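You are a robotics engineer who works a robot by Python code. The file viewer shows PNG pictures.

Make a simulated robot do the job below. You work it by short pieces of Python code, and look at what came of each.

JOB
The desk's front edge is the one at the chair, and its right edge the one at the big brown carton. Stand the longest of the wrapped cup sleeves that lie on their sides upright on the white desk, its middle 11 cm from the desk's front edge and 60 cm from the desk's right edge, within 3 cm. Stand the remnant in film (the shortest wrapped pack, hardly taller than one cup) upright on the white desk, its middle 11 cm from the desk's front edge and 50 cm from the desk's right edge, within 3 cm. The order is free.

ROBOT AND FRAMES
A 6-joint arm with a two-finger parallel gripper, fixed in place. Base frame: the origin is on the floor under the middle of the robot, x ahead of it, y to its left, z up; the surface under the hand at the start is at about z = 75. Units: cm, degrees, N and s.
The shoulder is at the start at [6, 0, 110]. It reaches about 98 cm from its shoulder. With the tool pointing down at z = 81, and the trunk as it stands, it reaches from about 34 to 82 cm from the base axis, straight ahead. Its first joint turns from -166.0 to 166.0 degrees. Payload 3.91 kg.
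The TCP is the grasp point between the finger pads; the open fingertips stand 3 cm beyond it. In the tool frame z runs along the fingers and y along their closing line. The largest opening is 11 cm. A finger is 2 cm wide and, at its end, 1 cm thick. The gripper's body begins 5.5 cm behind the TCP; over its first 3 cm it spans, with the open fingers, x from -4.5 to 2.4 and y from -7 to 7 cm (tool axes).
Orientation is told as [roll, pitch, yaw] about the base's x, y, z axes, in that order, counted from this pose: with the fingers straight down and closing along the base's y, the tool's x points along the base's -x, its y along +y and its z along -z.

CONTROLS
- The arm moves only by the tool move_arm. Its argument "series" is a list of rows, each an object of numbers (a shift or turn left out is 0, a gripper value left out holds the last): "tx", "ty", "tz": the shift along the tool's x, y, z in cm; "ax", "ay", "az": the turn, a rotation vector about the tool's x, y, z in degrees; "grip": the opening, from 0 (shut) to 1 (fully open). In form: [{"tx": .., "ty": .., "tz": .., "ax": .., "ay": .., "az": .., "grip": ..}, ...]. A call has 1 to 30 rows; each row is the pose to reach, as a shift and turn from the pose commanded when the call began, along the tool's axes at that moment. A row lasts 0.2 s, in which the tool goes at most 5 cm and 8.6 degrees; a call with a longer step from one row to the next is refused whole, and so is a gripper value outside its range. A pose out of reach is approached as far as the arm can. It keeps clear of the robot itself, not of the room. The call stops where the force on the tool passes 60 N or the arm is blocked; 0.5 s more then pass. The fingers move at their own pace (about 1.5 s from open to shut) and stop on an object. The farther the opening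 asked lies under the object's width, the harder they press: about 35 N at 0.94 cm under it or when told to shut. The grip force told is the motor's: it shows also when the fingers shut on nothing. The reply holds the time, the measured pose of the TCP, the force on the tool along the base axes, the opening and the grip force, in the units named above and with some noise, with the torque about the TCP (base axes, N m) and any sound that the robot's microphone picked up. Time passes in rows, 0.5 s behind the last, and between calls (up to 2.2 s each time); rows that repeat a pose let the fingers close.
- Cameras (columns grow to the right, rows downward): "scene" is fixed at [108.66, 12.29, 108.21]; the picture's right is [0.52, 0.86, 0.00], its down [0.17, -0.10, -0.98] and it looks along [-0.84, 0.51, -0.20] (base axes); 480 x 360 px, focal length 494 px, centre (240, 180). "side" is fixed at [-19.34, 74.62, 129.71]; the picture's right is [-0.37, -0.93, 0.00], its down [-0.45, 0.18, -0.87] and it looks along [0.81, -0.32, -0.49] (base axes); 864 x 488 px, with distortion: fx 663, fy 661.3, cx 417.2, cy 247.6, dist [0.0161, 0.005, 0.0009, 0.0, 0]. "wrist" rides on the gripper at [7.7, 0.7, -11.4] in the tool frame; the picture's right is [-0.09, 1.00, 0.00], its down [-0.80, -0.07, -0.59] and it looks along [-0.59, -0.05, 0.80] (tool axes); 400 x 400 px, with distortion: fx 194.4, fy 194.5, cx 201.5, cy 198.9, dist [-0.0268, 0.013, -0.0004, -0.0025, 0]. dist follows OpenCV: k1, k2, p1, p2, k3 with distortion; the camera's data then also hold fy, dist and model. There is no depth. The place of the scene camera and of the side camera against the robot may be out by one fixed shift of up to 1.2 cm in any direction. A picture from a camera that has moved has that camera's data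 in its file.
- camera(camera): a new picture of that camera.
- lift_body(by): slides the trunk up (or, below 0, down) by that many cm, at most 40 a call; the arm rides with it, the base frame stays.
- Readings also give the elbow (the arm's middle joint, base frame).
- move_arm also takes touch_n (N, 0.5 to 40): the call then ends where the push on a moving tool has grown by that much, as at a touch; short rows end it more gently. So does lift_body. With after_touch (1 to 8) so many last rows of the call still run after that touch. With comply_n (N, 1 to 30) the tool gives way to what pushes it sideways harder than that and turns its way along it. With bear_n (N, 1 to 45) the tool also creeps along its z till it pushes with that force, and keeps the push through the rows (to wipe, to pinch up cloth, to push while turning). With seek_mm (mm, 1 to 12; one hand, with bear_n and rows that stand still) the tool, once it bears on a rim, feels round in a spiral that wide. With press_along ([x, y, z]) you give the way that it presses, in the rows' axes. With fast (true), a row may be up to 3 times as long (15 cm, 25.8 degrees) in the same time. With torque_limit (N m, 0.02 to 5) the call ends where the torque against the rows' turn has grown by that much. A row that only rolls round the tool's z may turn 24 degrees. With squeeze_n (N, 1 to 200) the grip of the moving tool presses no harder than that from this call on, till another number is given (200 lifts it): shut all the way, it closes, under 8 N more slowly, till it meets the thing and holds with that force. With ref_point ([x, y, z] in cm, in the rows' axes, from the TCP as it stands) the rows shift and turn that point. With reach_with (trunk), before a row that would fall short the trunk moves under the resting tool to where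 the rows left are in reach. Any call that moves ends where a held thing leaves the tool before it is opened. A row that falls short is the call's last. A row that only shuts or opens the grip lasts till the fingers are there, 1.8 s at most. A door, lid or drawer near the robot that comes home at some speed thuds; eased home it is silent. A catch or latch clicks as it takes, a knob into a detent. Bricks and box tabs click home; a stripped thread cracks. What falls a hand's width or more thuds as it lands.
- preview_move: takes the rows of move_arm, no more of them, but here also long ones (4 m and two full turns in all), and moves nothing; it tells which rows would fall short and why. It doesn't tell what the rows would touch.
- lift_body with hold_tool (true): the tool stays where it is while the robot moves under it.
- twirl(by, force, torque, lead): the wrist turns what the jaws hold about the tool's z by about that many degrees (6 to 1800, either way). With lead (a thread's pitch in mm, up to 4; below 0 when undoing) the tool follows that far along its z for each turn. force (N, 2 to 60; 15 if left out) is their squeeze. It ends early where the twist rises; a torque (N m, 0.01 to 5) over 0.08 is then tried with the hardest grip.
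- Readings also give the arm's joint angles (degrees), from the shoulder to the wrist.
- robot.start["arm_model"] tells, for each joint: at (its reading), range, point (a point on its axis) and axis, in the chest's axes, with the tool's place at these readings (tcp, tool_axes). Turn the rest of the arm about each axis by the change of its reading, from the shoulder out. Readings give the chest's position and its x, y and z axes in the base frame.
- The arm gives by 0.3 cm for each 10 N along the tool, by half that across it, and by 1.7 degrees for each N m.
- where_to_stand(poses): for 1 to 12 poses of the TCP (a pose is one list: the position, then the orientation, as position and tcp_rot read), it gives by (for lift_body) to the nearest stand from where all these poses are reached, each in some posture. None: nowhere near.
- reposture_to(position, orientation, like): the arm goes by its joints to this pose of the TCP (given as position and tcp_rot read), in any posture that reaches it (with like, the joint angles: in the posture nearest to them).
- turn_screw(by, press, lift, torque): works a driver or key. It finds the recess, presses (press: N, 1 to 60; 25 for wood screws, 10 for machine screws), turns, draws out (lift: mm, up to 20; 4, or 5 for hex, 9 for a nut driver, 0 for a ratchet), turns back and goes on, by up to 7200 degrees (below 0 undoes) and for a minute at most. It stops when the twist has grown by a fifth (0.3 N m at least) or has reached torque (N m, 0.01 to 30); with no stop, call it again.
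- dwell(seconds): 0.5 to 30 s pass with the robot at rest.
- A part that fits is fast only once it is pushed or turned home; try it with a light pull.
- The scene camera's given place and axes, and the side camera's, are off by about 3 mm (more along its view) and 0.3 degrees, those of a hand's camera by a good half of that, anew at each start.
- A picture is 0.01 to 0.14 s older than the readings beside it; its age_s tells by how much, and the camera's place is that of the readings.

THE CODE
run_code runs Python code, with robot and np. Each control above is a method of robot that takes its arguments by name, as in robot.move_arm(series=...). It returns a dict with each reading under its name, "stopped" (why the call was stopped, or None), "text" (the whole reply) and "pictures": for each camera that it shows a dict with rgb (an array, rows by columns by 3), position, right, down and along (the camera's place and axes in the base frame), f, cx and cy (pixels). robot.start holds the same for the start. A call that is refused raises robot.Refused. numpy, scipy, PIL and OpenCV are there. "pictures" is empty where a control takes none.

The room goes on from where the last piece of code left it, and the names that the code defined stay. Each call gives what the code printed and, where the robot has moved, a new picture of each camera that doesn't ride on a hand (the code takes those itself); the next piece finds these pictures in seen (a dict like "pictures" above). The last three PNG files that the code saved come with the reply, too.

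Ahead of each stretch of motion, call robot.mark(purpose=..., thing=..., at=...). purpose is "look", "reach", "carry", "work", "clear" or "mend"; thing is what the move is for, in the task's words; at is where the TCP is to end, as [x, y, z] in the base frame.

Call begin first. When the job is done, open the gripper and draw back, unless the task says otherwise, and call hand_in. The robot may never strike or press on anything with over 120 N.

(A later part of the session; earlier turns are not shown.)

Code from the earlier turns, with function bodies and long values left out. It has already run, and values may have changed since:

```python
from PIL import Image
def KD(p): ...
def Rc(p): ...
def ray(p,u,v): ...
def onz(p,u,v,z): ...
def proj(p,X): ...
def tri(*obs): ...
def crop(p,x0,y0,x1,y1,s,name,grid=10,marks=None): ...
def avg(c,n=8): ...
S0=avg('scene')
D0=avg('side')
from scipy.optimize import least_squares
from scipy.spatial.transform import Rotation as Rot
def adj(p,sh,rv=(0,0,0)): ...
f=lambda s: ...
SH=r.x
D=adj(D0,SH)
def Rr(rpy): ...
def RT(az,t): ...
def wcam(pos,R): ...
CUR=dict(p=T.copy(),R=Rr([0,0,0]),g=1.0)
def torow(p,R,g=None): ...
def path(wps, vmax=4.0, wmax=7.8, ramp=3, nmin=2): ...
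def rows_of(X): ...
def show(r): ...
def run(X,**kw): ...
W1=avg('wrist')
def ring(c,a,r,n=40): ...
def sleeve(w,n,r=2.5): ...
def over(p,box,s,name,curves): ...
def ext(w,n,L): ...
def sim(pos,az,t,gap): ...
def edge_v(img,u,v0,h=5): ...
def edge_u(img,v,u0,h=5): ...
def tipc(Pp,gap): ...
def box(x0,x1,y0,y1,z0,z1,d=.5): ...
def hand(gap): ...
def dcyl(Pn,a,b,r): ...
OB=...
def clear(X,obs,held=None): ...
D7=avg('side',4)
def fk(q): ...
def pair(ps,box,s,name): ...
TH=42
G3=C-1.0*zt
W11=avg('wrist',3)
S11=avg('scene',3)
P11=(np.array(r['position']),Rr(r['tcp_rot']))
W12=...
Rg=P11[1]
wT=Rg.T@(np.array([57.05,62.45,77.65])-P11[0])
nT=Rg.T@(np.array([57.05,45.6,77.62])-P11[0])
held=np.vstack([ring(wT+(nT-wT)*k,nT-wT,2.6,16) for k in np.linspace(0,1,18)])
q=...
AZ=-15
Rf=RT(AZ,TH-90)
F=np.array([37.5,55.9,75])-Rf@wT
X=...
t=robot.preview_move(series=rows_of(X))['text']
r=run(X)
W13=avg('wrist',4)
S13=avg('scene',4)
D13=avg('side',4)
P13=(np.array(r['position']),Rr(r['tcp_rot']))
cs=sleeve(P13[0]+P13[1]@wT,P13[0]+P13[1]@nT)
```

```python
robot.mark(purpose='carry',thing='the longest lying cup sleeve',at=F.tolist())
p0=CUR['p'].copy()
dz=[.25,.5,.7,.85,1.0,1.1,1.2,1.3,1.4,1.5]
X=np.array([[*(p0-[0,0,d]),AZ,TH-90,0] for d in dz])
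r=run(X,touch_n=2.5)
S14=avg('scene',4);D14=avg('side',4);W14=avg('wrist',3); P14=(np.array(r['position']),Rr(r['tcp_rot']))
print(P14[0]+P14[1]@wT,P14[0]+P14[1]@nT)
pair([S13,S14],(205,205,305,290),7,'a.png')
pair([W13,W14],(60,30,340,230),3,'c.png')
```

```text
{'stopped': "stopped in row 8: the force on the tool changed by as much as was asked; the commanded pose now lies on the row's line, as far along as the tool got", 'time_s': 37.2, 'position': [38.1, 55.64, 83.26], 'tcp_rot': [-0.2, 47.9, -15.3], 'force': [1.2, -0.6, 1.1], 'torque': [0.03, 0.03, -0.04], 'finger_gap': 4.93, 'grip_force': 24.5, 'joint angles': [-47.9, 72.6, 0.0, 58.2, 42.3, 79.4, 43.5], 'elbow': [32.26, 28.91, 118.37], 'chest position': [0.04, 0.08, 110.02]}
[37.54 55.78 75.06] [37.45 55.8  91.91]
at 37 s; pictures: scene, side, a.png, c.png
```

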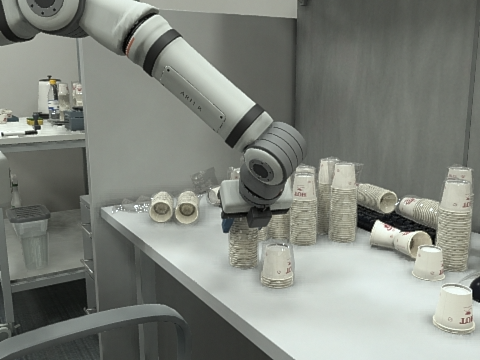

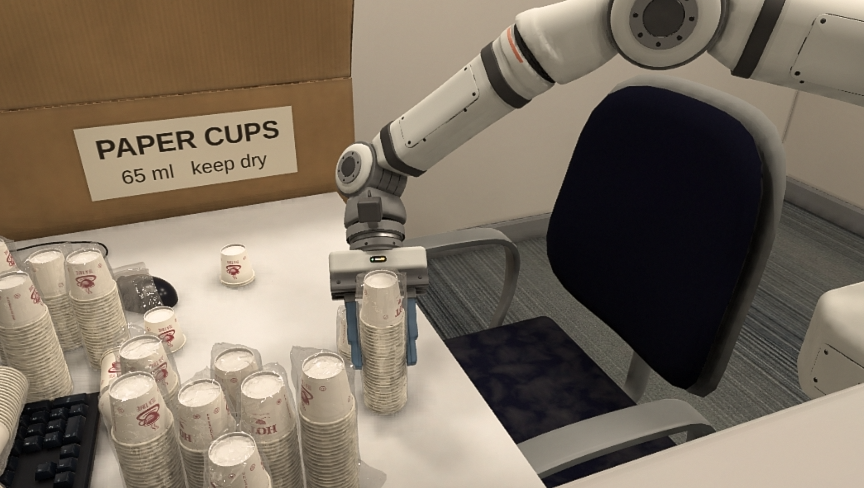

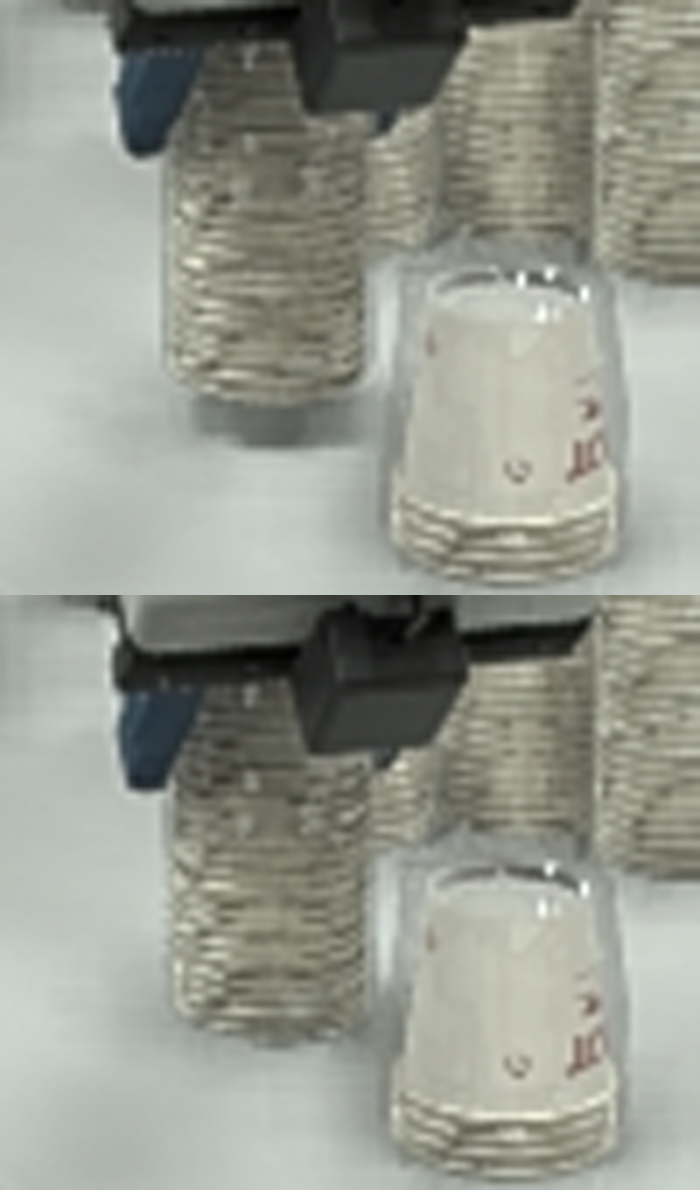

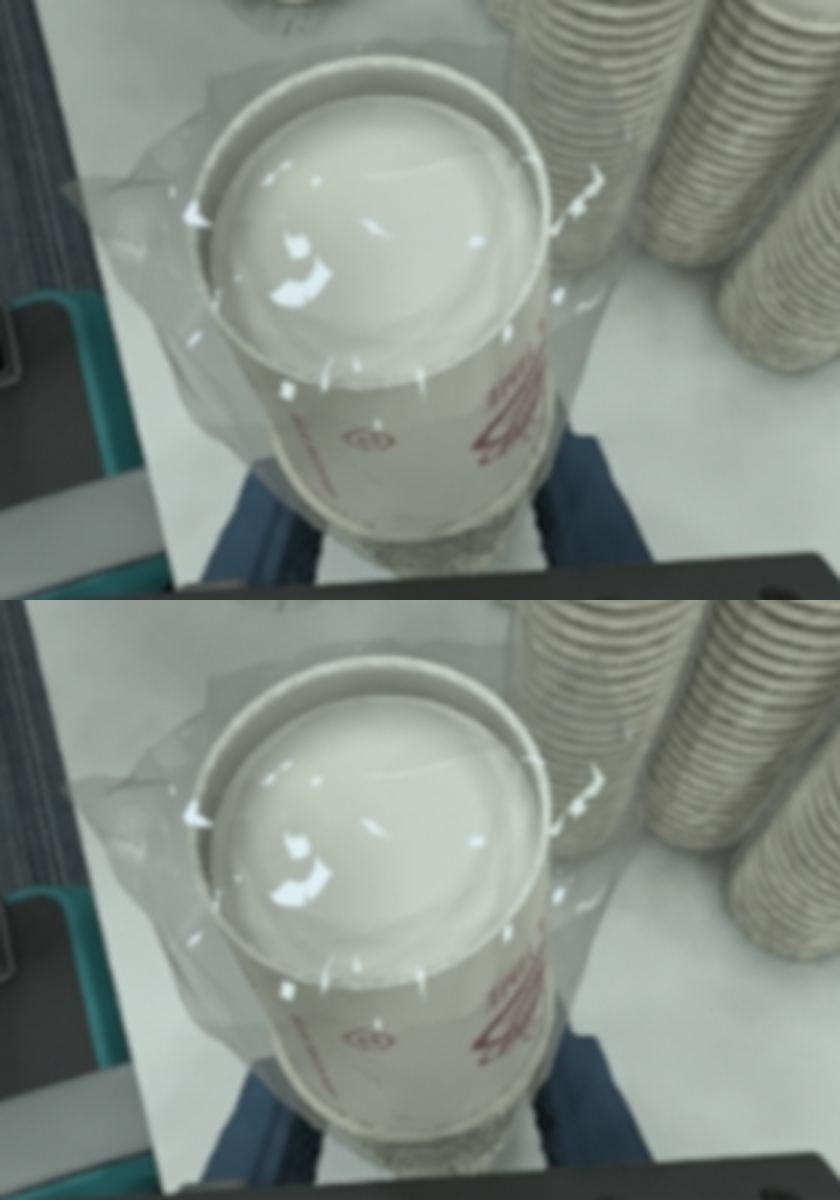

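```python
zt=CUR['R'][:,2]; p0=CUR['p'].copy(); a0,t0=CUR['at']
END=np.array([50,48.5,100.])
OB['A']=((37.5,55.85,75),(37.5,55.85,92.3),2.6)
CUR['g']=0.8
X=path([(p0-8*zt,a0,t0,0.8),(END,a0,-38,1.0)],vmax=2.8,ramp=3)
clear(X,['rem','A','s1'])
t=robot.preview_move(series=rows_of(X))['text']; print(t); assert 'every row' in t
robot.mark(purpose='clear',thing='the longest lying cup sleeve',at=END.tolist())
r=robot.move_arm(series=[dict(grip=0.8)]); show(r)
assert r['finger_gap']>8
r=run(X)
W15=avg('wrist',4);S15=avg('scene',6);D15=avg('side',6)
cs=sleeve((37.5,55.9,75),(37.5,55.9,91.85))+[ring((47.5,55.9,81),(0,0,1),1.8),ring((47.5,55.9,75),(0,0,1),2.5)]
over(adj(S15,SH),(190,130,330,300),6,'a.png',cs)
over(adj(D15,SH),(300,240,460,430),5,'b.png',cs)
d=np.abs(S15['rgb'].astype(int)-S0['rgb'].astype(int)).max(2); e=np.abs(D15['rgb'].astype(int)-D0['rgb'].astype(int)).max(2)
im=np.zeros((488,480+864),np.uint8); im[:360,:480]=np.clip(d*3,0,255); im[:,480:]=np.clip(e*3,0,255); Image.fromarray(im).save('c.png')
```

```text
[ 38.8  55.5  83.8 -15.3 -47.9   0.8] {'fing': 'A:1.8 rem:4.7', 'body': 'A:1.2 rem:2.9', 'cam': 'A:3.9 rem:13.7'}
[ 40.2  55.2  85.  -15.3 -47.9   0.8] {'fing': 'A:1.7 rem:4.7', 'body': 'A:2.7 rem:4.0', 'cam': 'A:5.7 rem:14.8'}
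[ 42.3  54.7  86.8 -15.3 -47.9   0.8] {'fing': 'A:2.1 rem:4.6', 'body': 'A:4.8 rem:5.9', 'cam': 'A:8.5 rem:16.6'}
[ 44.   54.   88.9 -15.3 -47.9   0.8] {'fing': 'A:3.2 rem:5.2', 'body': 'A:6.9 rem:8.1', 'cam': 'A:11.3 rem:18.7'}
[ 45.6  53.2  91.  -15.3 -47.2   0.8] {'fing': 'A:4.3 rem:6.9', 'body': 'A:9.3 rem:10.7', 'cam': 'A:14.0 rem:20.9'}
[ 47.   52.2  93.2 -15.3 -45.7   0.8] {'fing': 'A:5.5 rem:9.1', 'body': 'A:11.7 rem:13.4', 'cam': 'A:16.5 rem:23.2'}
[ 48.2  51.1  95.4 -15.3 -43.5   0.9] {'fing': 'A:6.9 rem:11.3', 'body': 'A:14.1 rem:16.3', 'cam': 'A:19.0 rem:25.7'}
[ 49.2  49.8  97.7 -15.3 -40.9   0.9] {'fing': 'A:8.7 rem:13.5', 'body': 'A:16.4 rem:19.2', 'cam': 'A:21.3 rem:28.2'}
[ 49.8  49.   99.2 -15.3 -39.    1. ] {'fing': 'A:10.0 rem:15.0', 'body': 'A:17.9 rem:21.1', 'cam': 'A:22.9 rem:29.9'}
[ 50.   48.5 100.  -15.3 -38.    1. ] {'fing': 'A:10.7 rem:15.7', 'body': 'A:18.7 rem:22.0', 'cam': 'A:23.6 rem:30.8'}
every row is in reach
{'stopped': None, 'time_s': 38.6, 'position': [38.11, 55.65, 83.23], 'tcp_rot': [-0.2, 47.9, -15.3], 'force': [0.2, 0.5, -0.7], 'torque': [-0.01, -0.05, 0.0], 'finger_gap': 8.84, 'grip_force': 0.1, 'joint angles': [-47.9, 72.6, 0.0, 58.1, 42.3, 79.5, 43.5], 'elbow': [32.14, 29.1, 118.22], 'chest position': [0.05, 0.08, 110.02]}
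{'stopped': None, 'time_s': 41.3, 'position': [50.14, 48.69, 99.9], 'tcp_rot': [0.2, 38.1, -15.4], 'force': [0.7, 0.3, 0.3], 'torque': [-0.01, 0.01, -0.03], 'finger_gap': 11.0, 'grip_force': 0.0, 'joint angles': [-38.8, 60.0, 0.0, 52.5, 30.1, 91.6, 48.5], 'elbow': [34.6, 22.87, 126.72], 'chest position': [0.05, 0.07, 110.03]}
at 41 s; pictures: scene, side, a.png, b.png, c.png
```

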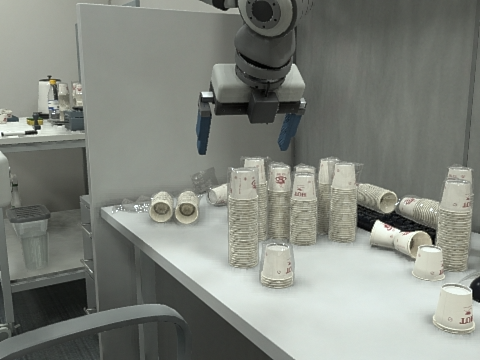

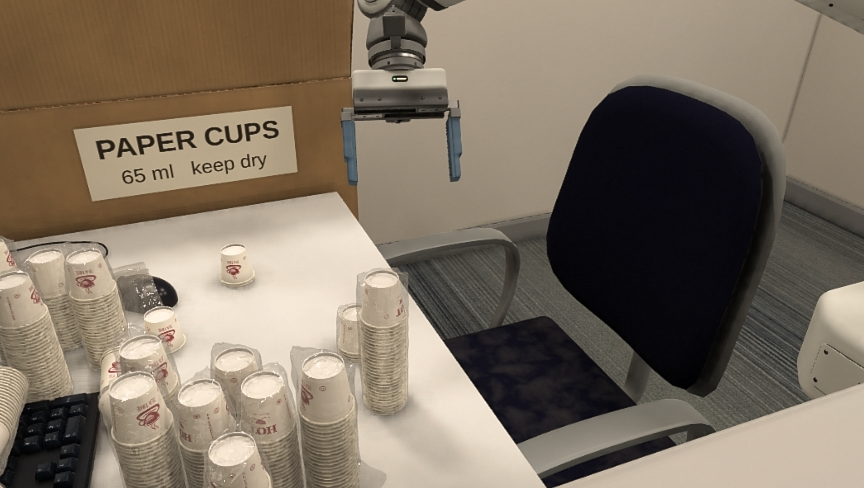

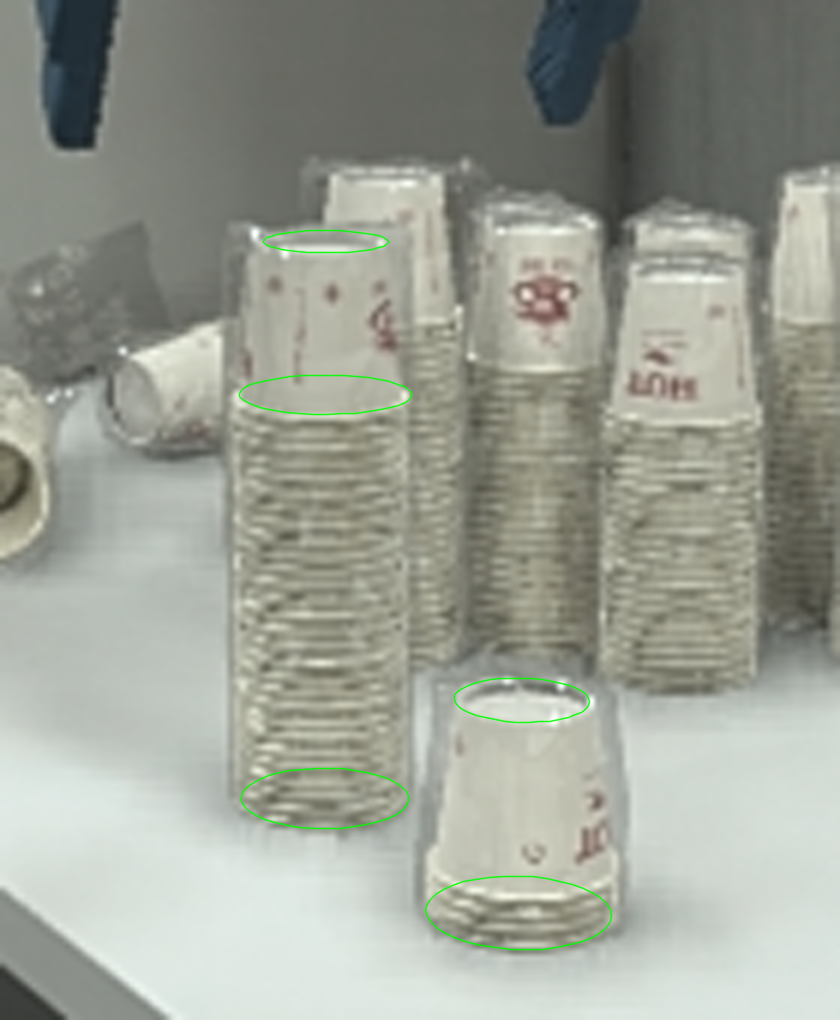

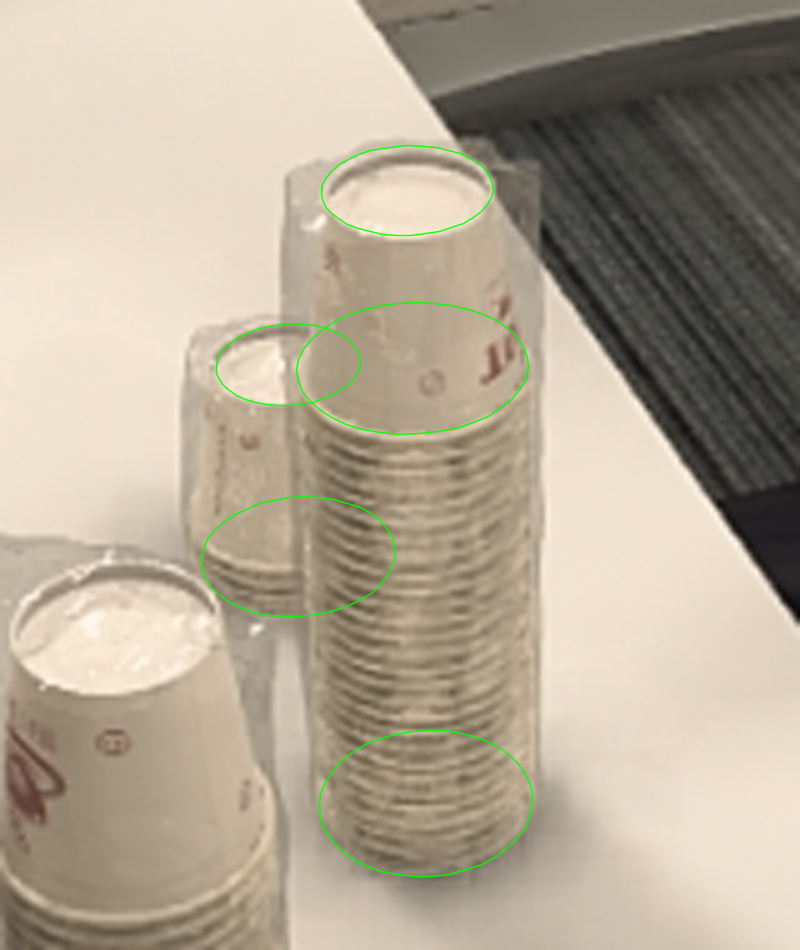

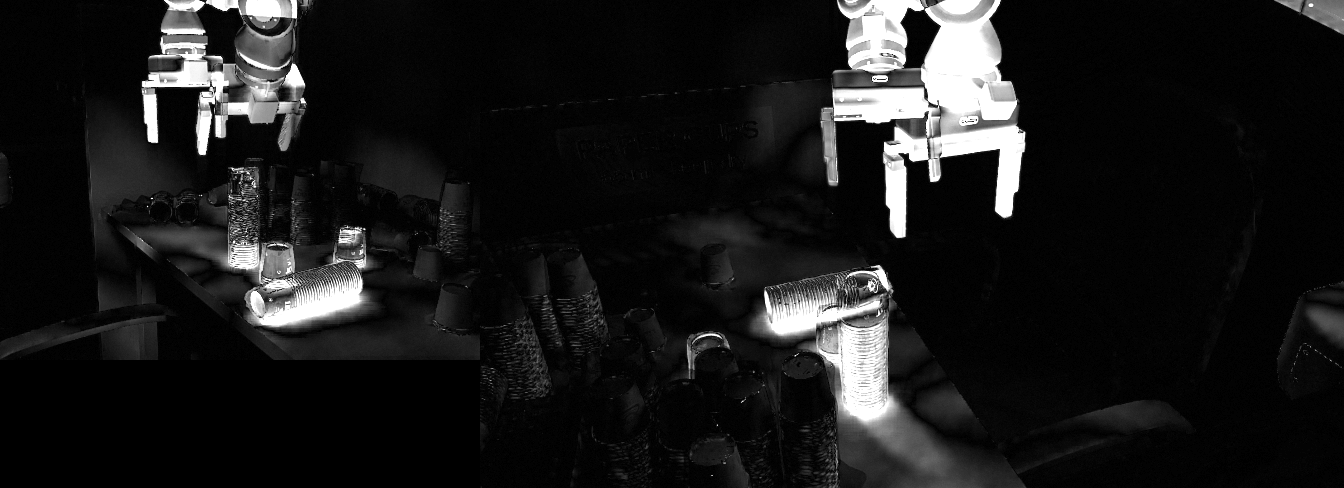

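```python
Sx,Dx=adj(S15,SH),adj(D15,SH)
a=tri((Sx,243.3,169.8),(Dx,381.3,277.8))[0]; b=tri((Sx,276.7,246),(adj(D7,SH),355.5,311.8))[0]
print('sleeve top',a,'front',a[1]-44.9,'right',97.5-a[0]); print('remnant top',b,'front',b[1]-44.9,'right',97.5-b[0])
print('corner piece in side view',onz(D,2,486,80),onz(D,2,486,82))
print('E along',onz(W1,237,191,80),onz(W1,222,186,80),onz(W1,212,189,82.3),onz(W1,228,195,82.3))
crop(D0,0,400,120,488,8,'a.png')
crop(W15,0,0,400,240,3,'b.png')
```

```text
sleeve top [37.43 55.87 91.82] front 10.970357492705396 right 60.070167966873434
remnant top [47.55 56.02 81.02] front 11.116045985573123 right 49.94509306015069
corner piece in side view [34.45 93.51 80.  ] [32.23 92.72 82.  ]
E along [15.88 93.61 80.  ] [21.82 90.98 80.  ] [25.63 89.24 82.3 ] [19.61 92.49 82.3 ]
at 41 s; pictures: a.png, b.png
```

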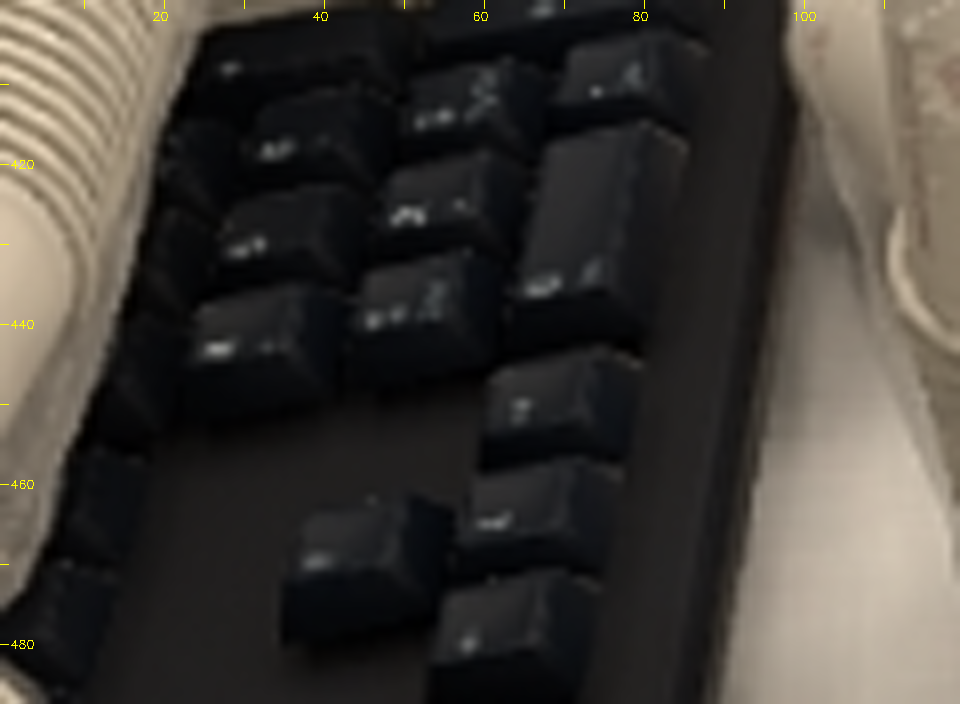

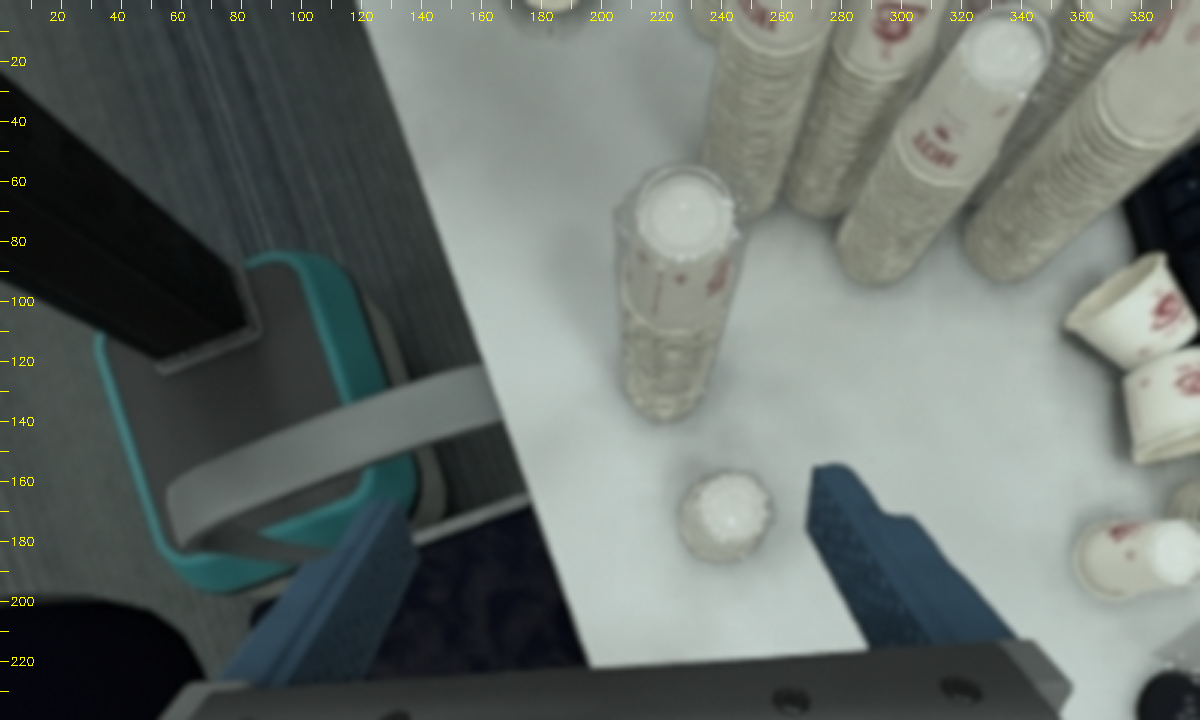

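Request:
hand_in()

```text
Handed in.
```

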